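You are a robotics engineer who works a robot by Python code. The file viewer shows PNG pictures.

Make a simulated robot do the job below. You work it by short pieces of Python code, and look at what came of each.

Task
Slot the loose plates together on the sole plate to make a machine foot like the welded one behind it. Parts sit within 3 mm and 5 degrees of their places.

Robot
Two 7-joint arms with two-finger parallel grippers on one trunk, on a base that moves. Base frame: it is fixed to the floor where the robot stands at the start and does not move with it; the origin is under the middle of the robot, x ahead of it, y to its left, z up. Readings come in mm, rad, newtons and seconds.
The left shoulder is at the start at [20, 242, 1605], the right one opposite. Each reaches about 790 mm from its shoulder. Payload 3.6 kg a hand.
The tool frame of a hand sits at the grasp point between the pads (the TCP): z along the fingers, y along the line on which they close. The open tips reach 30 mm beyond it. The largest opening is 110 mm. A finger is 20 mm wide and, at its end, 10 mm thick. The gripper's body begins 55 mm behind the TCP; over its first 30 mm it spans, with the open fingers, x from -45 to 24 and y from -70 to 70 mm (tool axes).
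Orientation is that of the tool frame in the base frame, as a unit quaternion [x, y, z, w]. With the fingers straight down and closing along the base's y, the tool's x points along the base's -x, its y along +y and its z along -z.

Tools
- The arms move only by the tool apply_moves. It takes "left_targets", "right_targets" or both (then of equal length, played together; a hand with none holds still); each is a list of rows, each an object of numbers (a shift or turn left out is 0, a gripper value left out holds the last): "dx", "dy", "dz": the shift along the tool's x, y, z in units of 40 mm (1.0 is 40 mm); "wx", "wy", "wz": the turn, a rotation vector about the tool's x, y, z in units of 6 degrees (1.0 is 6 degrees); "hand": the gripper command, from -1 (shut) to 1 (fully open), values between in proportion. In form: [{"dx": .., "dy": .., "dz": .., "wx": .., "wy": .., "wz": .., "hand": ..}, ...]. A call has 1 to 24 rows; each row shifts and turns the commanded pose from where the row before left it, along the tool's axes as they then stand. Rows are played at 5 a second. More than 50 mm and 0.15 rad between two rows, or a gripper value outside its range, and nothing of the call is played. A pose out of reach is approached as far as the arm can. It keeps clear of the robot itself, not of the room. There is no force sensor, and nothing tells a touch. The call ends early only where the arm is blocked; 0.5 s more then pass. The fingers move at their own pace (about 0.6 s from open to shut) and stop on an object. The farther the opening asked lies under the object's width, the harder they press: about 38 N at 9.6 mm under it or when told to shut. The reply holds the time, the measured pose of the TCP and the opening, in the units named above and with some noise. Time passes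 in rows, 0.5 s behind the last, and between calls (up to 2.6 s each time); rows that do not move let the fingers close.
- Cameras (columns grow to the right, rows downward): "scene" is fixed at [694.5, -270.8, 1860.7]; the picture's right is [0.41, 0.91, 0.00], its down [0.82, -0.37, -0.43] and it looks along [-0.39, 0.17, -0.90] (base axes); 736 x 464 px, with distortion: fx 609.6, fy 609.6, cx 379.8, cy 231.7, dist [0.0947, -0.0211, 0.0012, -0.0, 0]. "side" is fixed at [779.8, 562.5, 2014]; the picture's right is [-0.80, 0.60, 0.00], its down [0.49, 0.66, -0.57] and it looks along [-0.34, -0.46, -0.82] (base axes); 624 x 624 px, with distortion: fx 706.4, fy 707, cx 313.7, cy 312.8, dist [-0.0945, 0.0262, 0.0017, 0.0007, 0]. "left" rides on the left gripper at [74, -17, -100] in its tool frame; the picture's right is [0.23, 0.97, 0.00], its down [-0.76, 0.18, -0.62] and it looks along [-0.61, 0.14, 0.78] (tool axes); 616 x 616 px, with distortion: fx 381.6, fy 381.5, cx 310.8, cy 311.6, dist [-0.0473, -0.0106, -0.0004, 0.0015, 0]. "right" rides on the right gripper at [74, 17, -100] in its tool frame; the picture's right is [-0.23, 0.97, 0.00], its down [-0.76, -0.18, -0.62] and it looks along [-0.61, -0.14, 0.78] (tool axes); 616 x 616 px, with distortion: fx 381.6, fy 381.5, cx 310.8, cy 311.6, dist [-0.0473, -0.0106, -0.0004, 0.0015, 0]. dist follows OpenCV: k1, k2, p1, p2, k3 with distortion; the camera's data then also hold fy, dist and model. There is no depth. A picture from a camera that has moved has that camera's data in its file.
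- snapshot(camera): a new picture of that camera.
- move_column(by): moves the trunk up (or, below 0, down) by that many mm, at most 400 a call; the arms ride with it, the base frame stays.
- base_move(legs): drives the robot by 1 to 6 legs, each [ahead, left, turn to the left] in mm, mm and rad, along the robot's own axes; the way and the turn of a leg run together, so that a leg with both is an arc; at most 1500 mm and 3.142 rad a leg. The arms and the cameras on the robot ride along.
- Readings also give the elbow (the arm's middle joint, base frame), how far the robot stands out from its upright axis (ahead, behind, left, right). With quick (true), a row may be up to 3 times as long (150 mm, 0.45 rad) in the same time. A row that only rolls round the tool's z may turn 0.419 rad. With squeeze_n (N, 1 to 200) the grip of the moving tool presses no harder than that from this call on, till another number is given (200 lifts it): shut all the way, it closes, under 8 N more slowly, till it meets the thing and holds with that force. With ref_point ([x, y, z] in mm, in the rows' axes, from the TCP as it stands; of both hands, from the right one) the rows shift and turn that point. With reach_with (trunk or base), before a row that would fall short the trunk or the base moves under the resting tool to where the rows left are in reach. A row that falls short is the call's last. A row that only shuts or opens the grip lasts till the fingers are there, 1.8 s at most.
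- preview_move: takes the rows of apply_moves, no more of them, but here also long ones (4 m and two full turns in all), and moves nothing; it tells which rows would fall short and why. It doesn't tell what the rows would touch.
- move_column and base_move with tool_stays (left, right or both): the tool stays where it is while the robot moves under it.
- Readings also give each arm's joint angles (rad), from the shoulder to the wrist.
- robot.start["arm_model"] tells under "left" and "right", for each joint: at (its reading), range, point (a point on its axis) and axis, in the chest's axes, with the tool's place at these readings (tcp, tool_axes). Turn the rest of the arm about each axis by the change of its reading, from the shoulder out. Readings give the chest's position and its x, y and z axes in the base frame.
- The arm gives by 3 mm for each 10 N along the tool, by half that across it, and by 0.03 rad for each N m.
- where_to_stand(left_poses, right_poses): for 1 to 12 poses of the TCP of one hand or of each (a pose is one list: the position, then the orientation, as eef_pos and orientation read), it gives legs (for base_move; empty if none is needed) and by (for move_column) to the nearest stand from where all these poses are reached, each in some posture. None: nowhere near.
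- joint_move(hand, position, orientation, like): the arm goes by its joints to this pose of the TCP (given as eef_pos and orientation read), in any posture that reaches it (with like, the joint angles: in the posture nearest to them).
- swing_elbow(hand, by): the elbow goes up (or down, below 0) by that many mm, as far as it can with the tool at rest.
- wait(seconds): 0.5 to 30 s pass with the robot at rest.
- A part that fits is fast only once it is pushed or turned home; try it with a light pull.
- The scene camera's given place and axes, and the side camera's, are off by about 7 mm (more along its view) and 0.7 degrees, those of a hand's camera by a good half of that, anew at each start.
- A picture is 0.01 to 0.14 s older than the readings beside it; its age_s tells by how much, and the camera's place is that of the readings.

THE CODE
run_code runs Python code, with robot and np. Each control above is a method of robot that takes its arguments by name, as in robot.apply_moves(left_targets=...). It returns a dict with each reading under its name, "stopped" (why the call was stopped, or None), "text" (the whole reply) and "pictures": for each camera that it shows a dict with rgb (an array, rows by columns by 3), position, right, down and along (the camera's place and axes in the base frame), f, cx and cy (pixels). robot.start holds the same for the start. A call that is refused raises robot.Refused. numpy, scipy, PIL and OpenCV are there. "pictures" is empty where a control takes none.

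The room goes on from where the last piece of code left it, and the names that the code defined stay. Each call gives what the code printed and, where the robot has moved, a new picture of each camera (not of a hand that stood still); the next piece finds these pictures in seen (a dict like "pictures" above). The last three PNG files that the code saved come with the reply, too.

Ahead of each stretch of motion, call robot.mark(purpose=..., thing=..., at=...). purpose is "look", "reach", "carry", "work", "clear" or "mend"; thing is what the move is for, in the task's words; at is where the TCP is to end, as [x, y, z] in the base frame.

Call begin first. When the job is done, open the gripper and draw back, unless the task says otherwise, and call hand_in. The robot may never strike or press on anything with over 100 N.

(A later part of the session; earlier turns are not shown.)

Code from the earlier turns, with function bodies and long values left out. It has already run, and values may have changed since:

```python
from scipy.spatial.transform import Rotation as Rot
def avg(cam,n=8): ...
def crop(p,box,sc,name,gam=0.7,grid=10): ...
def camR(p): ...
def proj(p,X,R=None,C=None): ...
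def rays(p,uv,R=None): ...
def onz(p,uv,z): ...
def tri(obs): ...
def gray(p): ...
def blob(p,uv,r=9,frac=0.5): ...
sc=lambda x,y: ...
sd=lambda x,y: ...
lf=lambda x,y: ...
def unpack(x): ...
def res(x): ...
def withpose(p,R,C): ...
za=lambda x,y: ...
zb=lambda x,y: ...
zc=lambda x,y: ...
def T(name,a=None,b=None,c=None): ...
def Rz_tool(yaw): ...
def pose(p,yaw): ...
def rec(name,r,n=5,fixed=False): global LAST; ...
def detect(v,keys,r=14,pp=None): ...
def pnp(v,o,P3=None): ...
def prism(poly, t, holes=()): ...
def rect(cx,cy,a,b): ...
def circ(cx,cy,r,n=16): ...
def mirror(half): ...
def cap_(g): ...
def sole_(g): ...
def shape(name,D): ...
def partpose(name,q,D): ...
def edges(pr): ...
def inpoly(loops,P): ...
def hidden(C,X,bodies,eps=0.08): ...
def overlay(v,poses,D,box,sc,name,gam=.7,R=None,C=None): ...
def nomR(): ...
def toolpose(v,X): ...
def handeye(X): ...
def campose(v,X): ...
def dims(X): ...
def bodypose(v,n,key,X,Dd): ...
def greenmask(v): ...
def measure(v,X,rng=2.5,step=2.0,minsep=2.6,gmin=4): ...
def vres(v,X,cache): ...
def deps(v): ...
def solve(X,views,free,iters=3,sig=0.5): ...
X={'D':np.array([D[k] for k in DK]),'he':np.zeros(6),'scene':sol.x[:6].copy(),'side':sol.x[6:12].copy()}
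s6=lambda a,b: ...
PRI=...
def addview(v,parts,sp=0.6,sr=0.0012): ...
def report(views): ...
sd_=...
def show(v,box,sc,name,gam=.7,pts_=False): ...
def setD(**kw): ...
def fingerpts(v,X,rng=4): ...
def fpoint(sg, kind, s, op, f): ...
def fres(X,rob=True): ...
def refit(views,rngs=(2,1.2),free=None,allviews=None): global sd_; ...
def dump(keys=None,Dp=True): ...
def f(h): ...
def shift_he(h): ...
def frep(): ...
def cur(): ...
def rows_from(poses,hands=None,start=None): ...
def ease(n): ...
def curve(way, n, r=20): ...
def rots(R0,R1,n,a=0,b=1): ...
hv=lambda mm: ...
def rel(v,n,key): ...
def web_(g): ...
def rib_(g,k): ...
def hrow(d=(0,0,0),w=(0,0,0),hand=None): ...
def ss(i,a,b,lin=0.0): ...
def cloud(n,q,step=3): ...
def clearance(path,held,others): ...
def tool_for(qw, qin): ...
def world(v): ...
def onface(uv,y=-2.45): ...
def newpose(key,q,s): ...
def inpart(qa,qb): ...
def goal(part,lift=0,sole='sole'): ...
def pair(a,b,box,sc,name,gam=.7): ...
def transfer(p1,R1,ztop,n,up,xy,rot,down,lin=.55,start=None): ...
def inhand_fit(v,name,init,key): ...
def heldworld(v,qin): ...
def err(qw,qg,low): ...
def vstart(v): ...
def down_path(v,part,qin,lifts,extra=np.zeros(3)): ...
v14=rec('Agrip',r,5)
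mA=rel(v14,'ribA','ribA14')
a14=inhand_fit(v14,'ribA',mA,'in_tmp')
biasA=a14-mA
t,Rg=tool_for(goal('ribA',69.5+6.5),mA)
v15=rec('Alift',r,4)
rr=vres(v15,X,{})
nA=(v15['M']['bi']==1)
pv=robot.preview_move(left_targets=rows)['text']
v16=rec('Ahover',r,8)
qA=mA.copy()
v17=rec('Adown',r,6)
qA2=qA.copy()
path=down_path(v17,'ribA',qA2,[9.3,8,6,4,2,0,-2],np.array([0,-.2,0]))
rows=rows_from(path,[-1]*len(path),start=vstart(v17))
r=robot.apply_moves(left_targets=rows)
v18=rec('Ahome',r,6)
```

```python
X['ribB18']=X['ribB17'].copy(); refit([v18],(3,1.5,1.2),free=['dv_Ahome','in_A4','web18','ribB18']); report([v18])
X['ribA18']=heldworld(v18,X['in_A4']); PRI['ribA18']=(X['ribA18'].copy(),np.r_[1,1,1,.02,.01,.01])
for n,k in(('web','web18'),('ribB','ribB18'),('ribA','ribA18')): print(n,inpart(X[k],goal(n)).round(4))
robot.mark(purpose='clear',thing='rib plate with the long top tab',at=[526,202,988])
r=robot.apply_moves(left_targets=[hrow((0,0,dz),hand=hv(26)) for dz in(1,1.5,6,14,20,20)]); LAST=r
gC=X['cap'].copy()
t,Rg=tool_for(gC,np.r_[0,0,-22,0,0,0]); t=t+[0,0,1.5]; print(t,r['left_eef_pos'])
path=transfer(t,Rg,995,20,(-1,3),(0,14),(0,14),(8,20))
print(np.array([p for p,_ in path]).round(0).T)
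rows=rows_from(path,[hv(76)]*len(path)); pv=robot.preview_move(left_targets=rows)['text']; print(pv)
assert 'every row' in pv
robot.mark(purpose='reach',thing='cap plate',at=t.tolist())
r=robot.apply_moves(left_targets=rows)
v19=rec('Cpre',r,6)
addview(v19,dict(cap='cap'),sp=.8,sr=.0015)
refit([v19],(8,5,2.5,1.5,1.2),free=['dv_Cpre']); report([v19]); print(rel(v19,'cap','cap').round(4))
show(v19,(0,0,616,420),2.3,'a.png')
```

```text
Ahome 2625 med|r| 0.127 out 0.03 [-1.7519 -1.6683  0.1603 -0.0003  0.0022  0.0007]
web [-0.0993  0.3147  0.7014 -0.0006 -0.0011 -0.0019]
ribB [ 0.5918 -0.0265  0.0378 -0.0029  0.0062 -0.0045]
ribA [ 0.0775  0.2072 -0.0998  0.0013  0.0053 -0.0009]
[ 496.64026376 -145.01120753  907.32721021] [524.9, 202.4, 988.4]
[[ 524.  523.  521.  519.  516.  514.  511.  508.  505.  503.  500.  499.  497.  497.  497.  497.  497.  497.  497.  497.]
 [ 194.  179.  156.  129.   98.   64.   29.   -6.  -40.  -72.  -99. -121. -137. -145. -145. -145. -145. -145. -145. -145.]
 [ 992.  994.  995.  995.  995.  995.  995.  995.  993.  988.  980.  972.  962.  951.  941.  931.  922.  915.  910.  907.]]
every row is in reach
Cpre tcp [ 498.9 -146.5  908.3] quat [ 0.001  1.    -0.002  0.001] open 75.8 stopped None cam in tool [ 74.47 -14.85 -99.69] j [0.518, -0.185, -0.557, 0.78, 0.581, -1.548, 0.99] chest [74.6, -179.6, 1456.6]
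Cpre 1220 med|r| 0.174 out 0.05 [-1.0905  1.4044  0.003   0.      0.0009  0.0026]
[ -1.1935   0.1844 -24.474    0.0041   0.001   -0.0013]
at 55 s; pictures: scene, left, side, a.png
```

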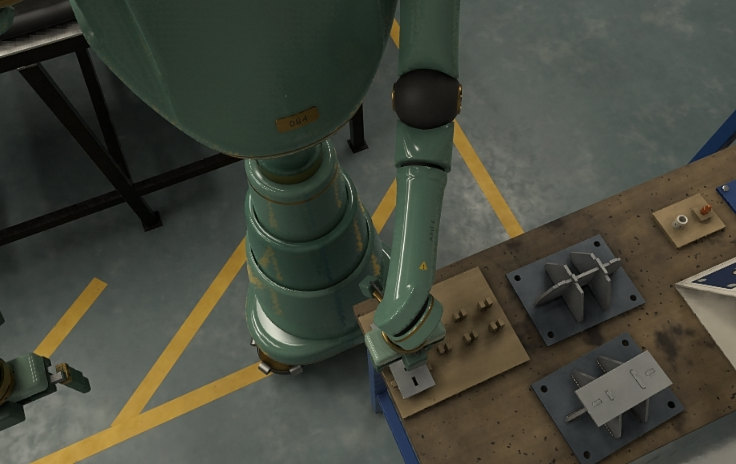

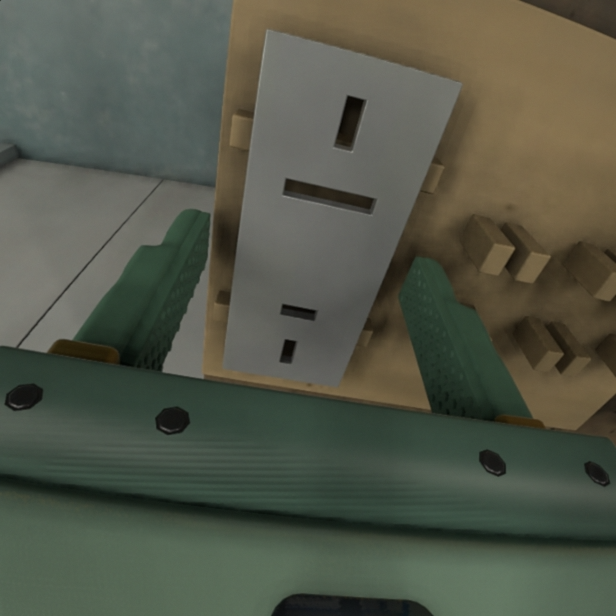

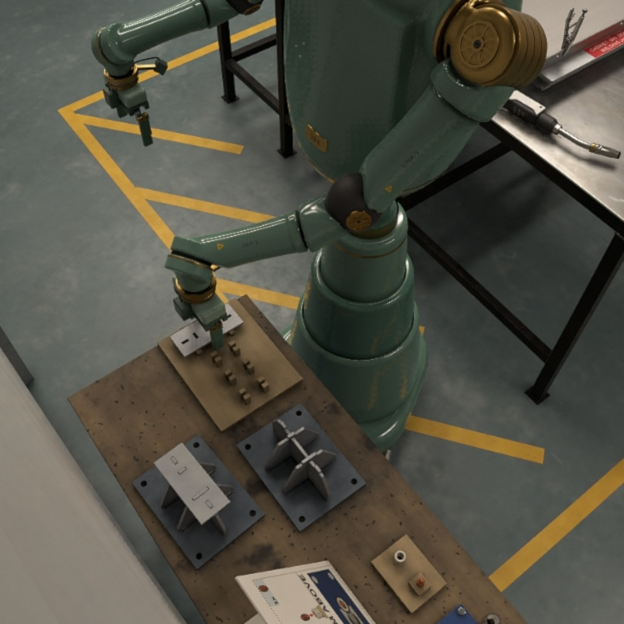

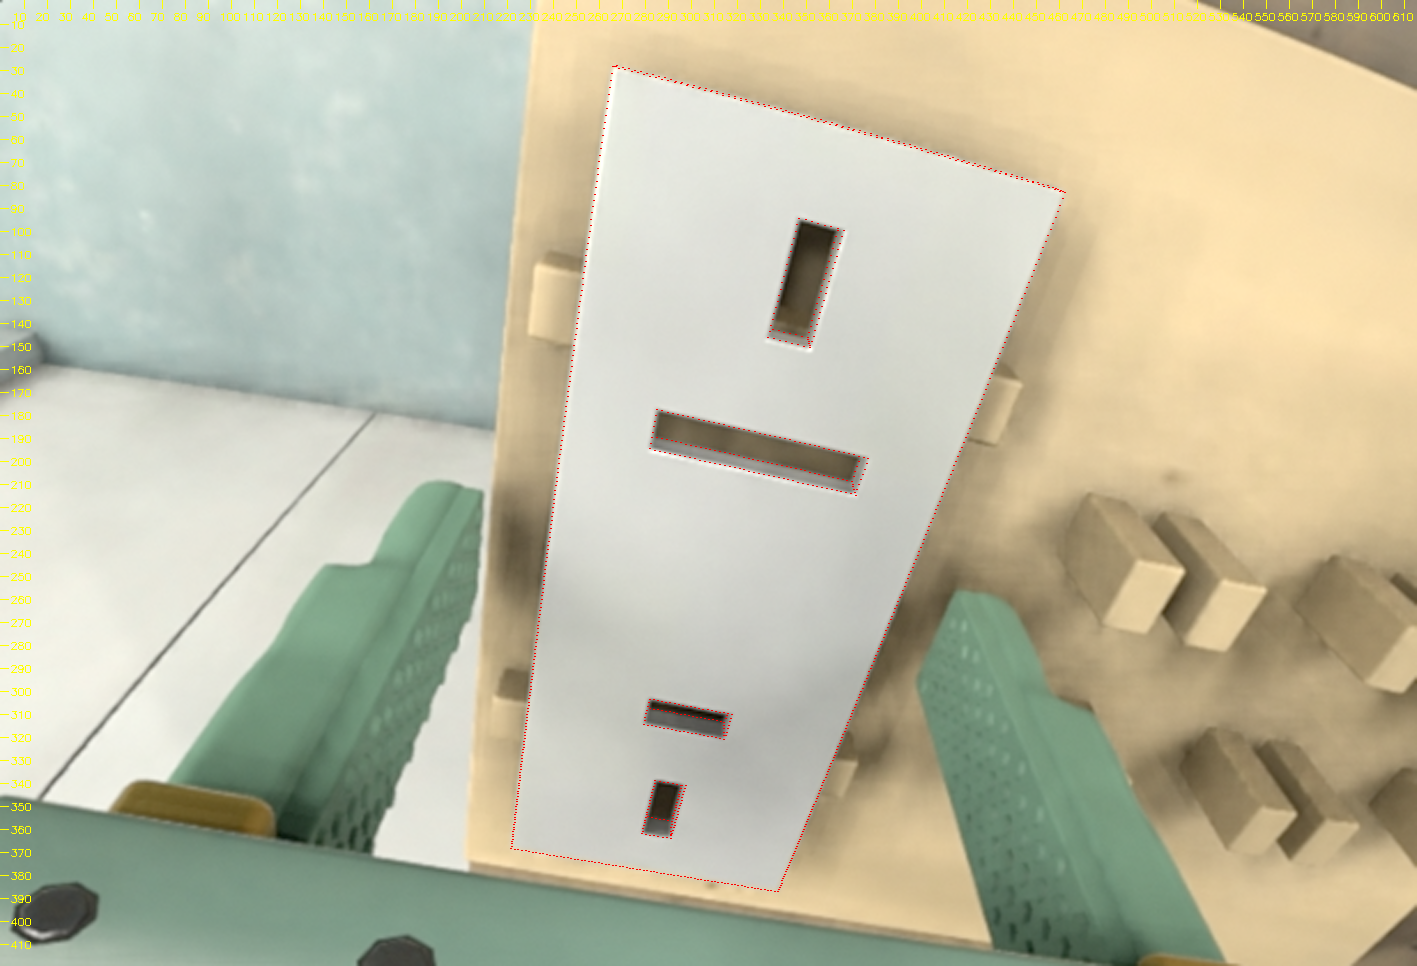

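```python
robot.mark(purpose='reach',thing='cap plate',at=[497.7,-146.3,904.6])
r=robot.apply_moves(left_targets=[hrow((-1.2,.2,-3.7),(0.004,0.001,-0.0013),hv(68)),hrow(hand=hv(61)),hrow(hand=-1)])
v20=rec('Cgrip',r,5)
newpose('in_C',np.r_[0,0,-20.8,0,0,0],[3,1,3,.02,.02,.02])
addview(v20,dict(cap='in_C'),sp=.8,sr=.0015)
refit([v20],(6,4,2.5,1.5,1.2),free=['in_C']); report([v20]); print(X['in_C'].round(4),sd_['in_C'].round(4))
show(v20,(150,0,530,400),3.2,'a.png')
```

```text
Cgrip tcp [ 496.3 -145.1  905. ] quat [ 0.002  1.     0.    -0.002] open 55.2 stopped None cam in tool [ 72.83 -16.59 -99.01] j [0.529, -0.192, -0.56, 0.744, 0.578, -1.529, 0.981] chest [74.1, -179.5, 1456.6]
Cgrip 791 med|r| 0.107 out 0.01 [0. 0. 0. 0. 0. 0.]
[  0.4065  -0.1439 -20.3343  -0.0047  -0.0072  -0.0013] [0.0243 0.0145 0.0468 0.0024 0.0008 0.0003]
at 56 s; pictures: scene, left, side, a.png
```

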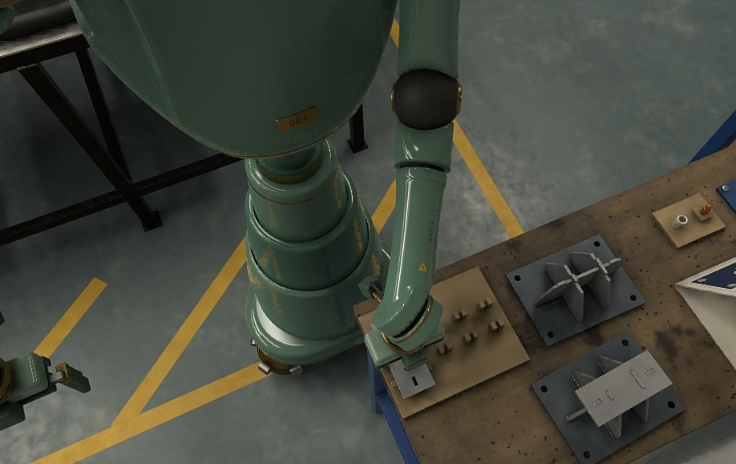

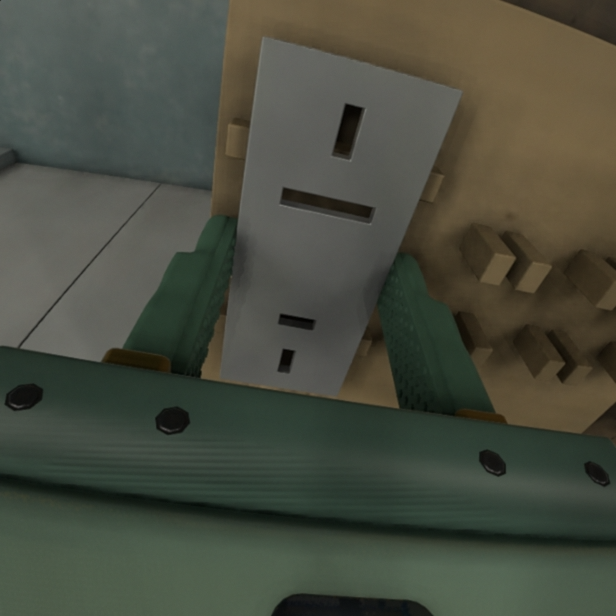

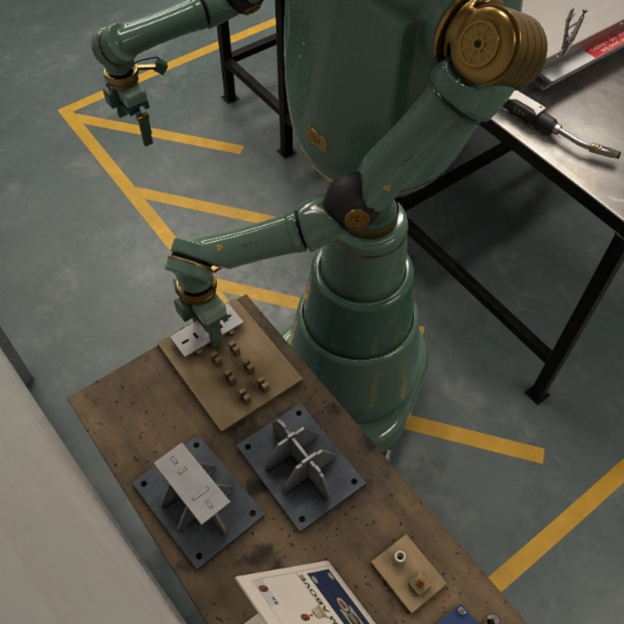

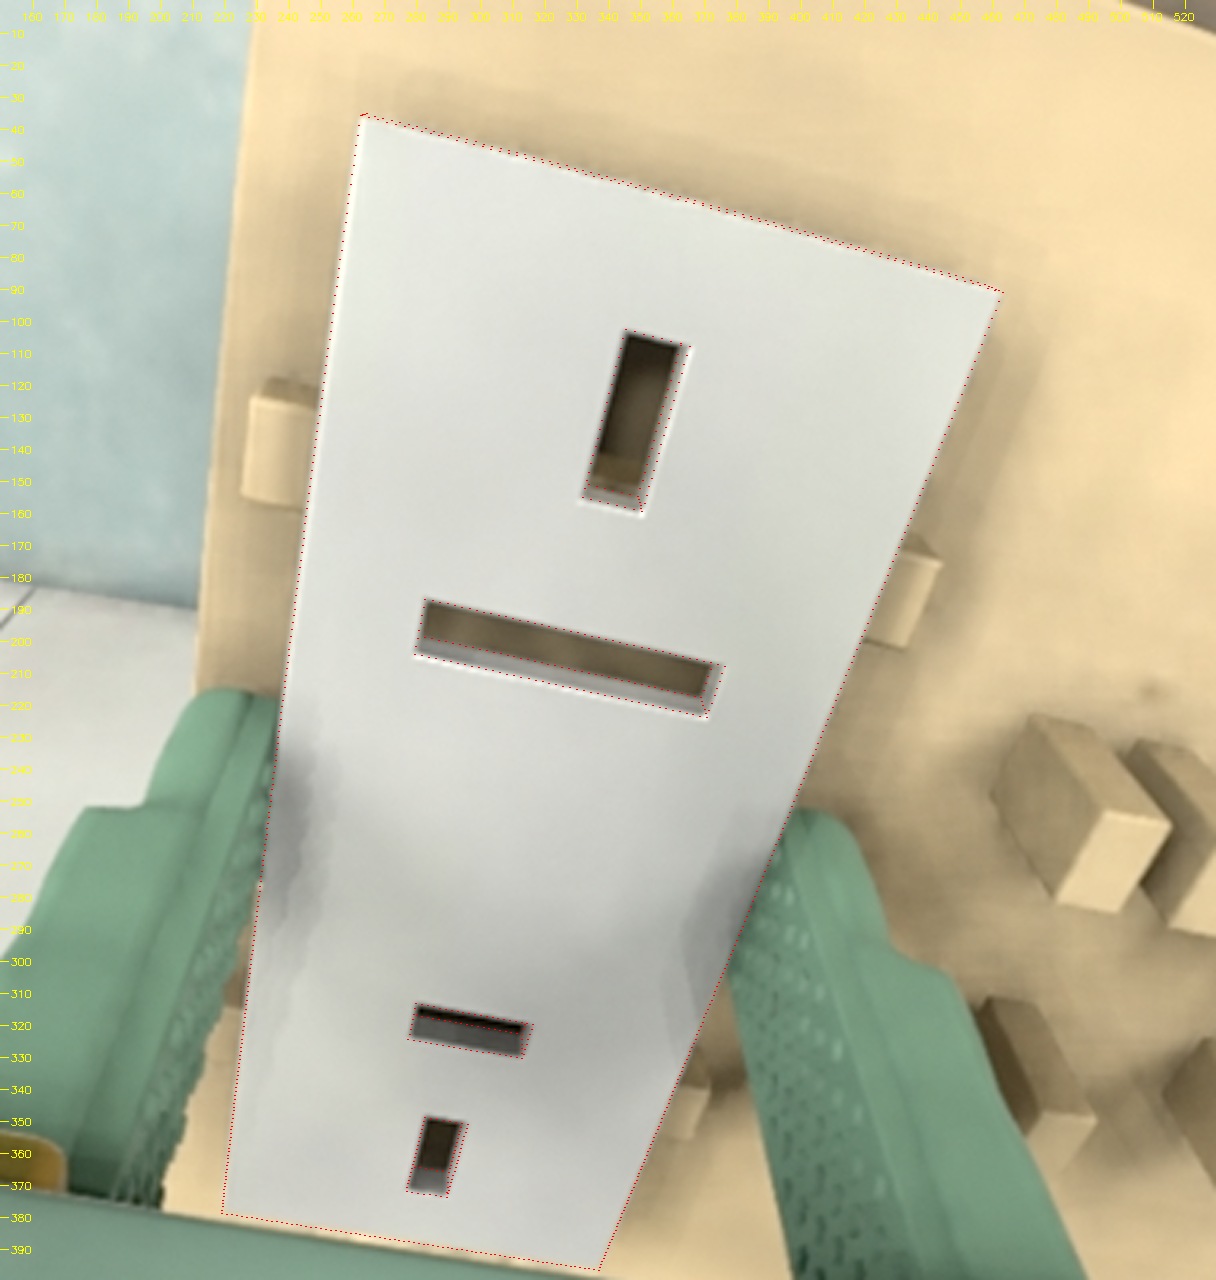

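```python
t,Rg=tool_for(goal('cap',14.5),X['in_C']); print(t)
robot.mark(purpose='carry',thing='cap plate',at=t.tolist())
r=robot.apply_moves(left_targets=[hrow((0,0,dz),hand=-1) for dz in(1.5,3,5,6,5)])
v21=rec('Clift',r,4)
newpose('in_C2',X['in_C'],[3,1,3,.02,.02,.02]); addview(v21,dict(cap='in_C2'))
refit([v21],(4,2.5,1.5,1.2),free=['in_C2']); report([v21]); d=X['in_C2']-X['in_C']; print(d.round(4))
assert abs(d[:3]).max()<.7 and abs(d[3:]).max()<.015 and len(v21['M']['s'])>500
t,Rg=tool_for(goal('cap',14.5),X['in_C2'])
path=transfer(t,Rg,1003,24,(0,10),(2,20),(3,20),(18,24))
X['qin']=X['in_C2']; print(clearance(path,('cap','qin'),[('ribB','ribB18'),('ribA','ribA18'),('web','web18'),('sole','sole')])); del X['qin']
print(np.array([p for p,_ in path]).round(0).T)
rows=rows_from(path,[-1]*len(path)); pv=robot.preview_move(left_targets=rows)['text']; print(pv)
assert 'every row' in pv
r=robot.apply_moves(left_targets=rows)
v22=rec('Chover',r,8)
newpose('in_C3',X['in_C2'],[3,1,3,.02,.02,.02])
addview(v22,dict(sole='sole',web='web18',ribB='ribB18',ribA='ribA18',cap='in_C3'),sp=1,sr=.002)
refit([v22],(7,5,3,1.5,1.2),free=['dv_Chover','in_C3']); report([v22]); print(X['in_C3'].round(4))
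print(*err(heldworld(v22,X['in_C3']),goal('cap'),5))
show(v22,(120,0,560,400),3.2,'a.png')
```

```text
[509.50799223 176.35365418 977.22744369]
Clift tcp [ 495.8 -144.8  925.8] quat [ 0.002  1.     0.    -0.002] open 55.2 stopped None cam in tool [ 73.33 -16.09 -99.51] j [0.485, -0.182, -0.527, 0.89, 0.599, -1.669, 1.028] chest [74.7, -179.6, 1456.6]
Clift 757 med|r| 0.138 out 0.02 [0. 0. 0. 0. 0. 0.]
[ 0.037  -0.0167 -0.1936  0.0061 -0.0018  0.0003]
[202. 203. 200. 190. 177. 162. 148. 134. 111.  86.  62.  44.  34.  33.  33.  34.  33.  33.  31.  26.  20.  15.  10.   8.]
[[ 496.  496.  496.  496.  497.  498.  499.  500.  501.  502.  503.  504.  505.  506.  507.  508.  508.  509.  509.  510.  510.  510.  510.  510.]
 [-145. -145. -140. -130. -117. -100.  -80.  -58.  -34.  -10.   16.   41.   66.   90.  111.  131.  148.  162.  171.  176.  176.  176.  176.  176.]
 [ 929.  935.  943.  953.  964.  975.  986.  994. 1000. 1003. 1003. 1003. 1003. 1003. 1003. 1003. 1003. 1003. 1001.  996.  990.  984.  980.  977.]]
every row is in reach
Chover tcp [509.  174.6 977.6] quat [ 0.704  0.71   0.004 -0.003] open 55.2 stopped None cam in tool [ 75.03 -16.23 -99.49] j [0.407, 0.524, -0.41, 1.281, 1.176, -1.819, -0.805] chest [76.0, -180.1, 1454.8]
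Chover 1399 med|r| 0.114 out 0.01 [-0.557   0.3301 -0.2464 -0.0021 -0.0019 -0.    ]
[  0.5582  -0.1256 -20.5024  -0.0011  -0.0029  -0.0009]
top [-1.08 -1.57 14.46] bottom [-1.07 -1.54 14.46] rot [ 0.0048 -0.002   0.0095]
at 63 s; pictures: scene, left, side, a.png
```

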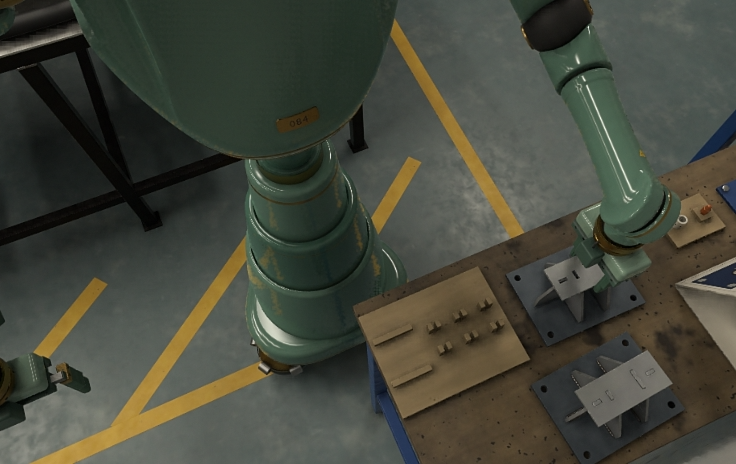

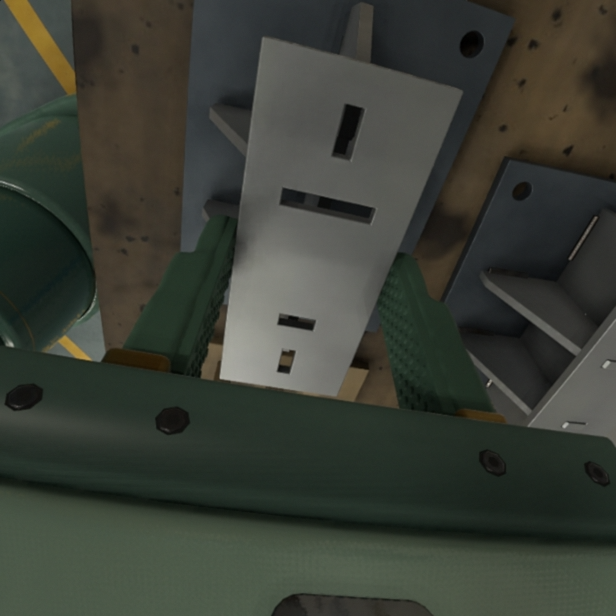

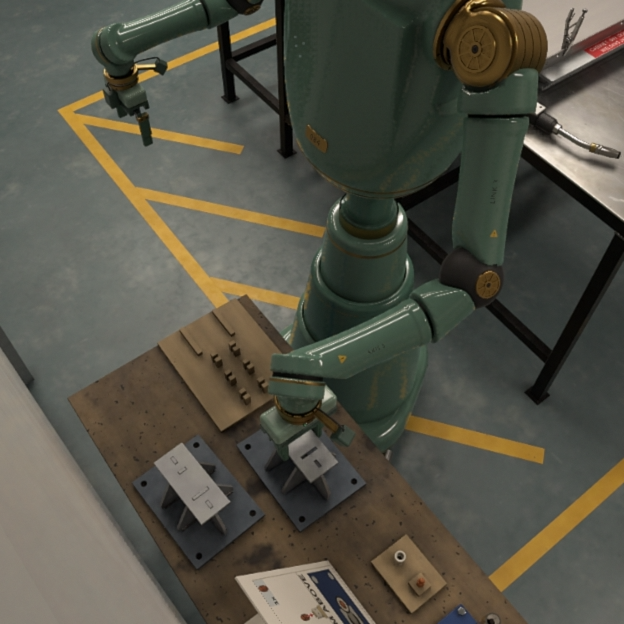

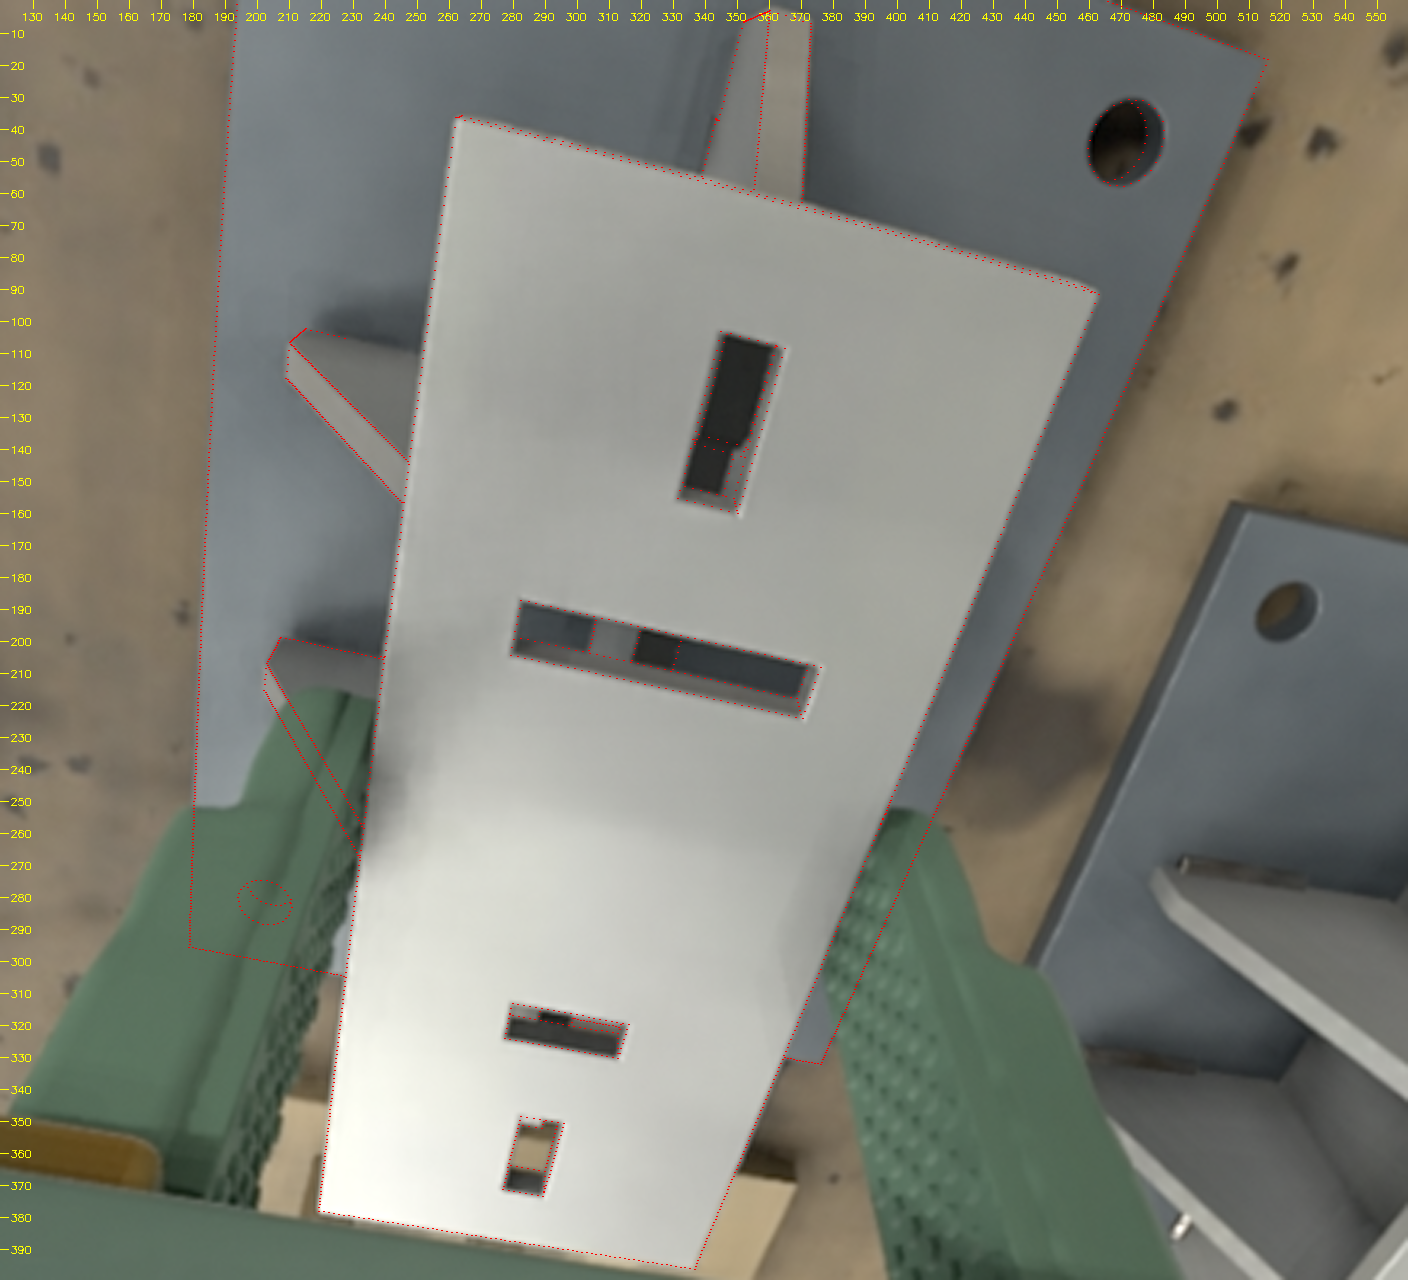

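```python
ex=np.array([0,.15,0])
path=down_path(v22,'cap',X['in_C3'],[12.5,10,8.3],ex)
rows=rows_from(path,[-1]*len(path),start=vstart(v22))
robot.mark(purpose='carry',thing='cap plate',at=path[-1][0].tolist())
r=robot.apply_moves(left_targets=rows)
v23=rec('Cdown',r,8)
newpose('in_C4',X['in_C3'],[3,1,3,.02,.02,.02]); newpose('web23',X['web18'],[.3,.3,.1,.004,.004,.003])
addview(v23,dict(sole='sole',web='web23',ribB='ribB18',ribA='ribA18',cap='in_C4'),sp=1,sr=.002); X['dv_Cdown']=X['dv_Chover'].copy()
refit([v23],(5,3,1.5,1.2),free=['dv_Cdown','in_C4']); refit([v23],(1.2,),free=['dv_Cdown','in_C4','web23']); report([v23]); print(X['in_C4'].round(4),inpart(X['web23'],goal('web')).round(4))
print(*err(heldworld(v23,X['in_C4']),goal('cap'),5))
show(v23,(190,0,490,400),3.4,'a.png',gam=.5)
```

```text
Cdown tcp [511.4 176.7 970.6] quat [ 0.709  0.705  0.    -0.002] open 55.2 stopped None cam in tool [ 74.18 -17.9  -99.84] j [0.417, 0.517, -0.415, 1.243, 1.171, -1.792, -0.848] chest [76.0, -180.1, 1454.7]
Cdown 1442 med|r| 0.114 out 0.03 [-1.2155 -0.6013  0.7253 -0.0018  0.001  -0.0013]
[  0.5589  -0.1268 -20.5048  -0.0006  -0.0028  -0.0008] [-0.0723  0.5684  0.6956 -0.001   0.0008 -0.0041]
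top [ 0.5  -0.53  8.43] bottom [ 0.48 -0.54  8.43] rot [-0.0019  0.0048 -0.0058]
at 64 s; pictures: scene, left, side, a.png
```

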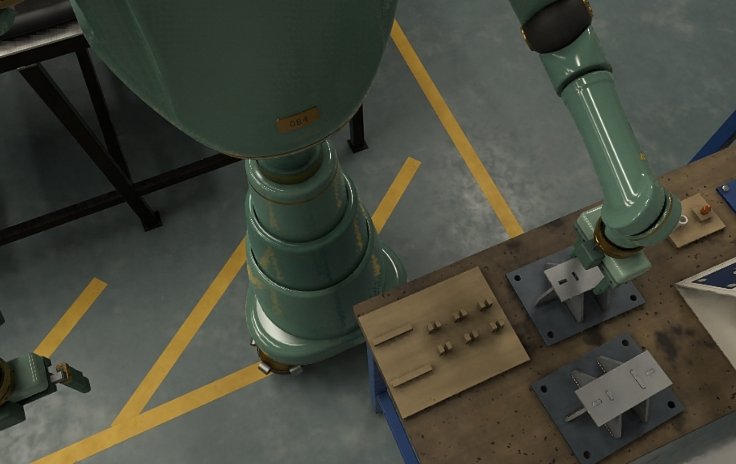

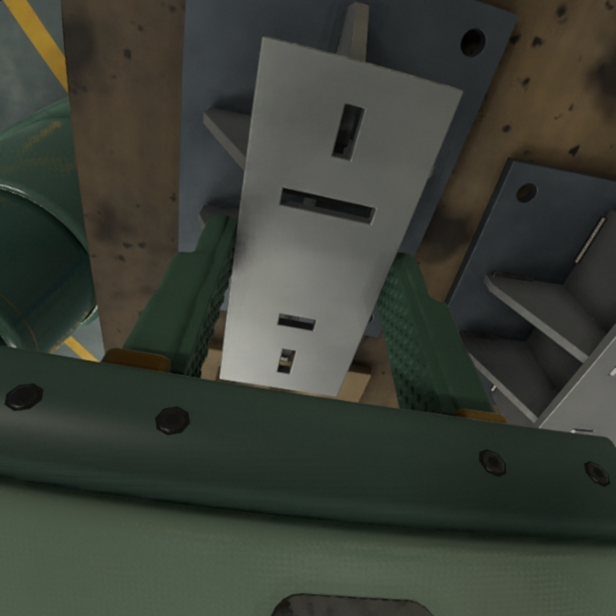

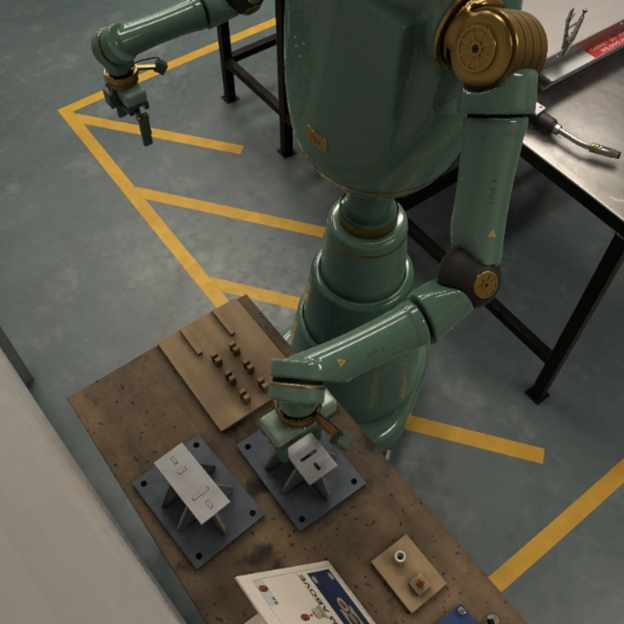

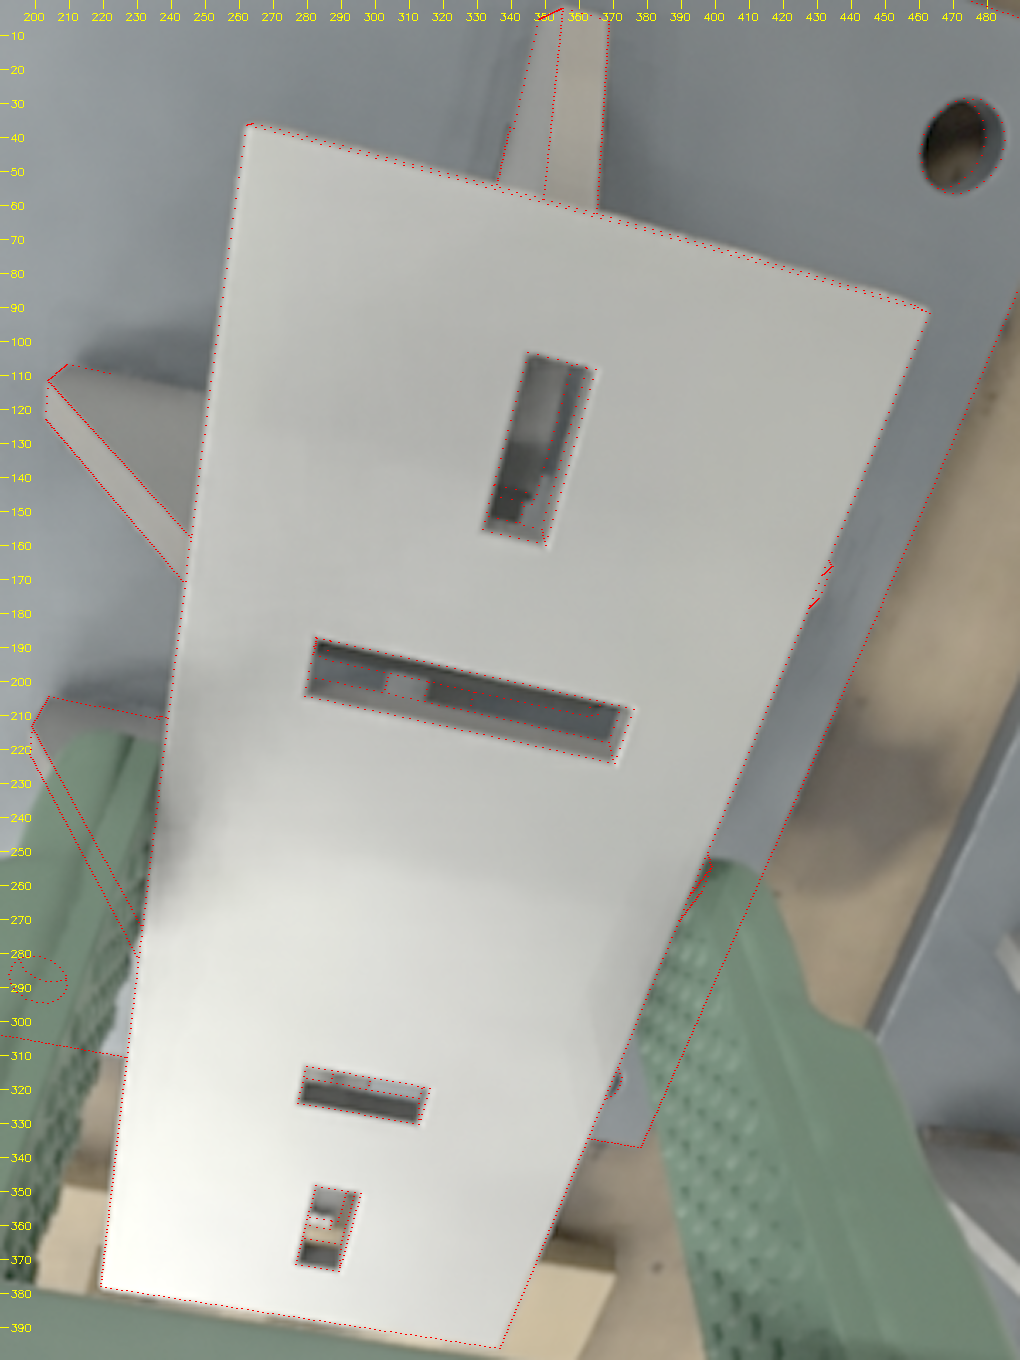

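```python
p0,R0=vstart(v23); R1=Rot.from_rotvec([0.001,-0.002,0.0015])*R0
path=[(p0+[-.38,.7,-dz],R1) for dz in(.5,1.8,3.3,5,7,9,10.5)]
rows=rows_from(path,[-1]*len(path),start=(p0,R0))
robot.mark(purpose='work',thing='cap plate',at=(p0+[-.4,.7,-8]).tolist())
r=robot.apply_moves(left_targets=rows)
v24=rec('Chome',r,8)
newpose('in_C5',X['in_C4'],[3,1,3,.02,.02,.02])
addview(v24,dict(sole='sole',web='web23',ribB='ribB18',ribA='ribA18',cap='in_C5'),sp=1,sr=.002); X['dv_Chome']=X['dv_Cdown'].copy()
refit([v24],(5,3,1.5,1.2),free=['dv_Chome','in_C5']); report([v24]); print(X['in_C5'].round(4))
print(*err(heldworld(v24,X['in_C5']),goal('cap'),5))
show(v24,(190,0,490,400),3.4,'a.png',gam=.7); crop(v24,(190,0,490,400),3.4,'b.png',gam=.9)
```

```text
Chome tcp [510.8 178.5 963.7] quat [ 0.709  0.705  0.001 -0.001] open 55.2 stopped None cam in tool [ 73.39 -16.71 -99.79] j [0.421, 0.51, -0.421, 1.21, 1.15, -1.752, -0.878] chest [75.5, -180.2, 1454.8]
Chome 1437 med|r| 0.152 out 0.07 [-0.9257 -1.4834 -0.5931 -0.0012 -0.0027  0.0016]
[  0.3889  -0.0529 -20.2724  -0.013    0.0002  -0.0004]
top [0.4  0.56 0.44] bottom [0.35 0.57 0.44] rot [ 0.0018  0.0107 -0.0025]
at 66 s; pictures: scene, left, side, a.png, b.png
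```

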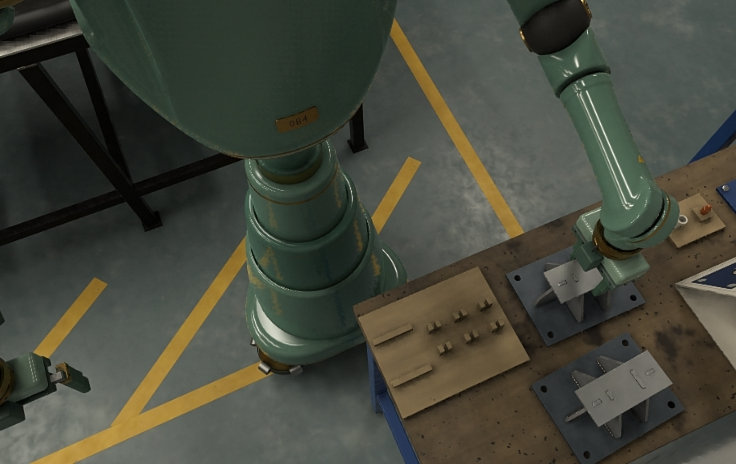

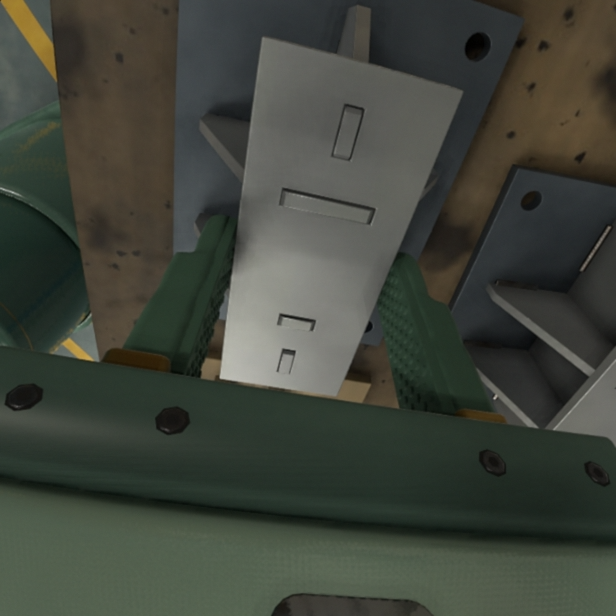

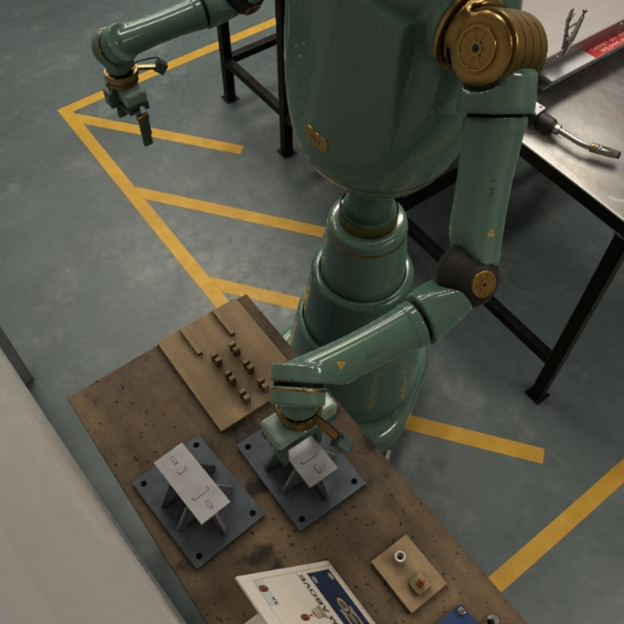

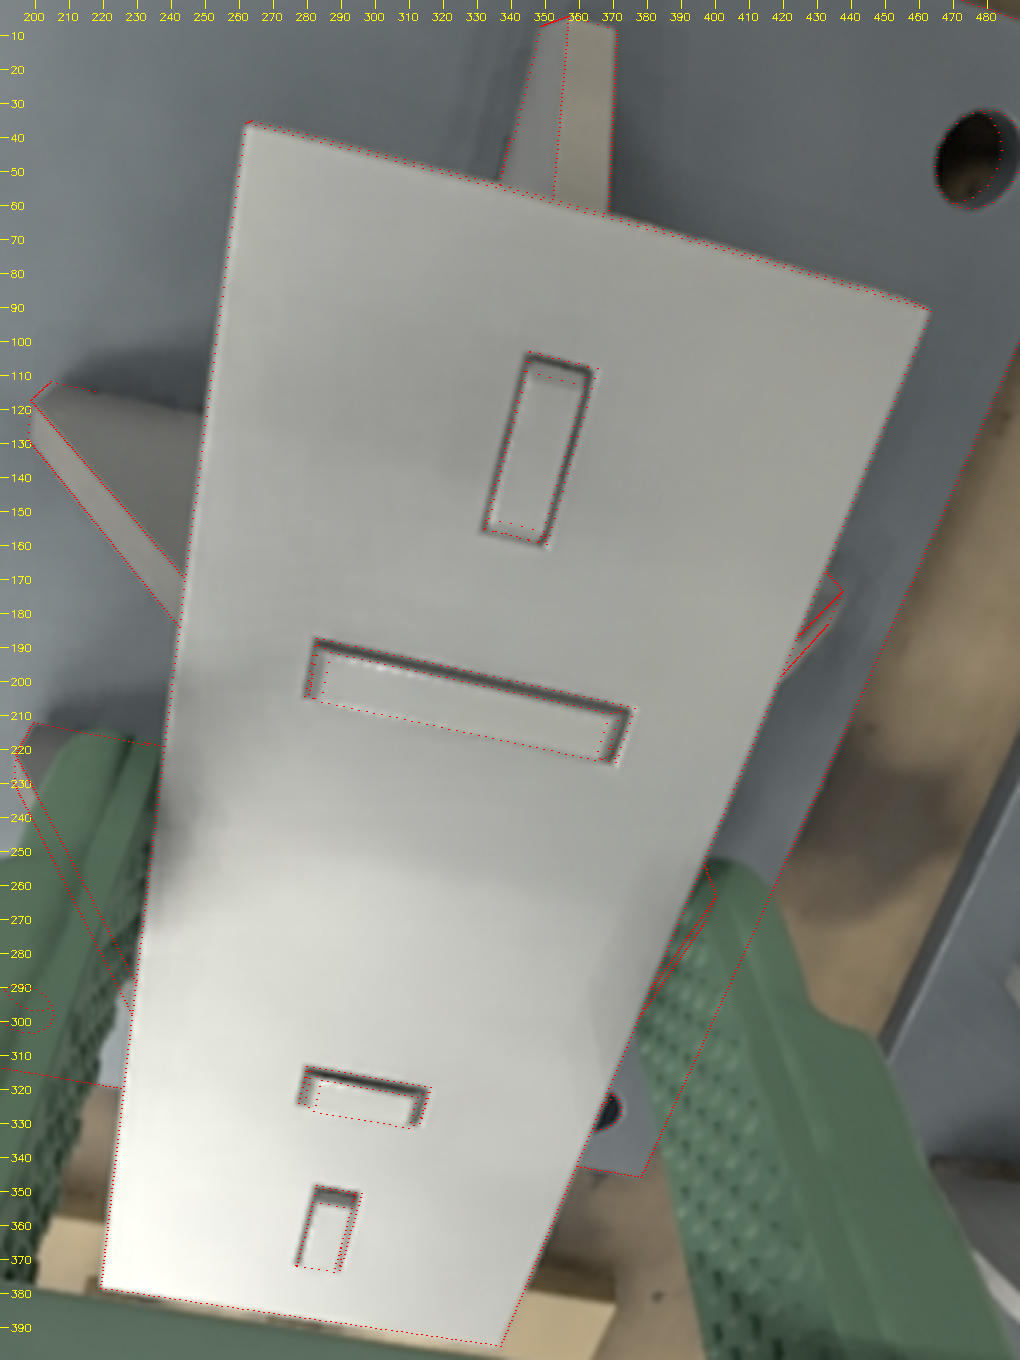

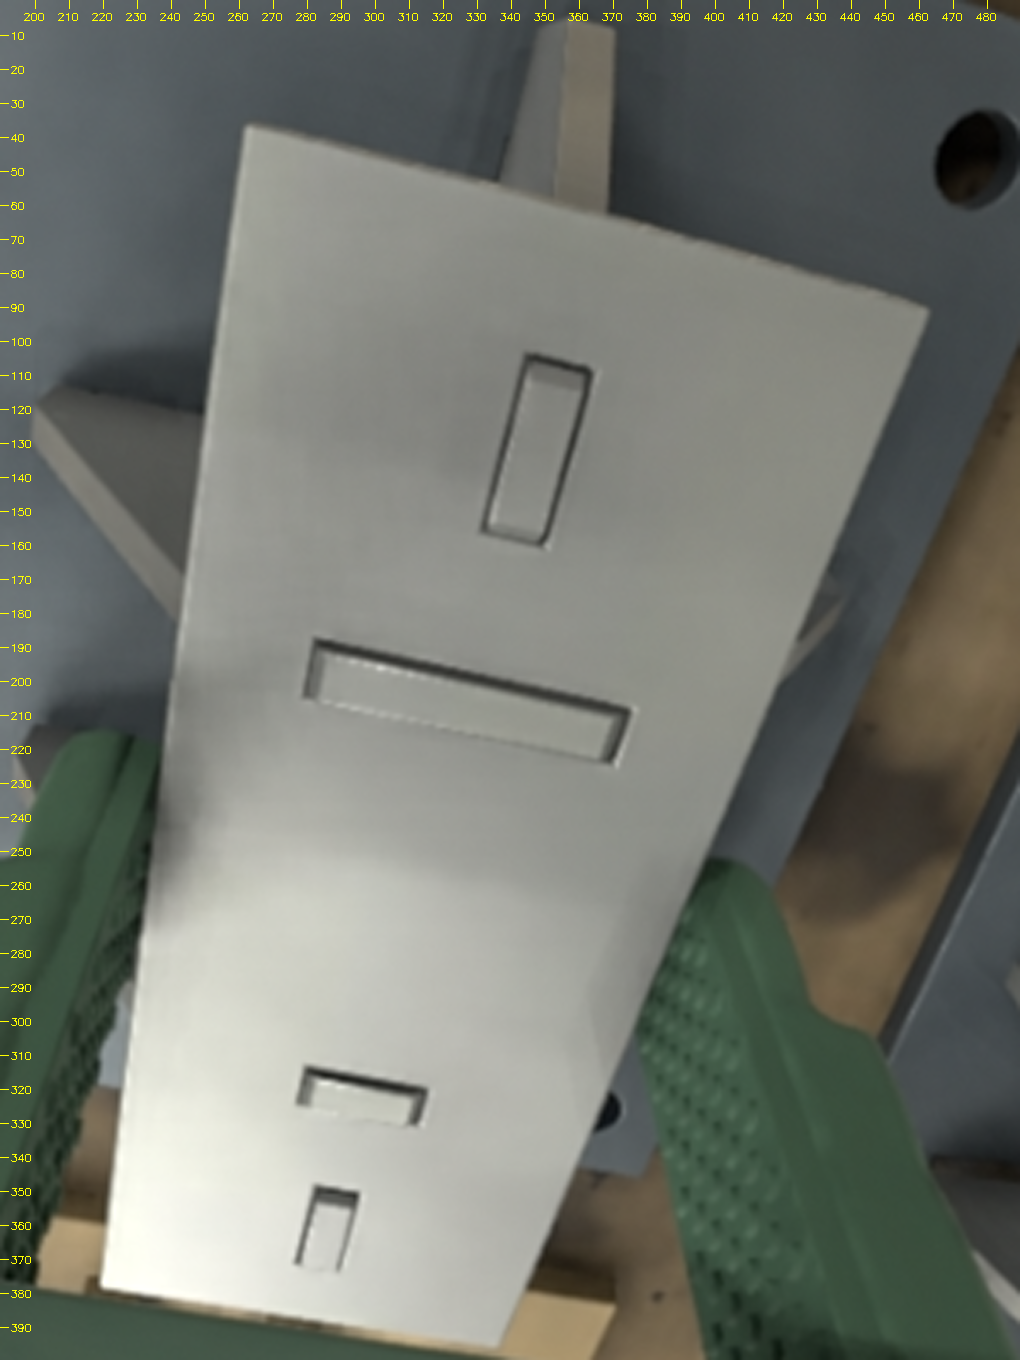

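```python
p0,R0=cur(); end=p0+[-95,0,105]
Pp=curve([p0+[0,0,2],p0+[0,0,80],end],10,40)
path=[(p0+[0,0,1],R0),(p0+[0,0,2],R0)]+[(q,R0) for q in Pp]
rows=rows_from(path,[hv(85),hv(85)]+[hv(85)]*3+[1]*7); pv=robot.preview_move(left_targets=rows)['text']; print(pv)
assert 'every row' in pv
robot.mark(purpose='clear',thing='cap plate',at=end.tolist())
r=robot.apply_moves(left_targets=rows)
v25=rec('end',r,6); sE=avg('scene',8); dE=avg('side',8); sE.update(fixed='scene',name='sceneE'); dE.update(fixed='side',name='sideE')
newpose('soleE',X['sole'],[5,5,.05,.0003,.0003,.03])
pe=dict(sole='soleE')
for n in('web','ribA','ribB','cap'): newpose(n+'E',goal(n,.4),[2,2,2,.02,.02,.02]); pe[n]=n+'E'
for v in(sE,dE): addview(v,pe)
addview(v25,pe,sp=1,sr=.002)
refit([v25],(6,4,2),free=['dv_end'])
refit([sE,dE,v25],(2.5,1.5,1.2),free=list(pe.values())+['dv_end']); report([sE,dE,v25])
print('sole moved',inpart(X['soleE'],X['sole']).round(3))
for n in('web','ribA','ribB','cap'):
    e=inpart(X[n+'E'],goal(n,0,'soleE')); print(n,e[:3].round(2),np.degrees(e[3:]).round(2))
crop(sE,(490,220,700,464),5,'a.png',gam=.7); crop(dE,(125,390,380,575),5,'b.png',gam=.7)
```

```text
every row is in reach
end tcp [ 415.2  177.  1066.5] quat [ 0.71   0.705  0.005 -0.001] open 110.2 stopped None cam in tool [ 73.23 -16.95 -99.38] j [0.122, 0.801, -0.295, 1.915, 1.522, -2.114, -0.405] chest [73.9, -179.2, 1455.4]
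sceneE 506 med|r| 0.140 out 0.02 []
sideE 505 med|r| 0.154 out 0.05 []
end 1240 med|r| 0.101 out 0.03 [-0.1378 -0.8852 -0.3077 -0.0017  0.0022  0.0013]
sole moved [ 0.016 -0.023  0.006  0.    -0.    -0.   ]
web [-0.33  0.7   2.07] [-0.19 -0.34  0.25]
ribA [-0.01  0.56  0.93] [-0.05 -0.31  0.27]
ribB [-0.47  0.54  0.53] [-0.46 -0.42 -0.06]
cap [0.05 0.49 0.78] [-0.05 -0.06 -0.18]
at 68 s; pictures: scene, left, side, a.png, b.png
```

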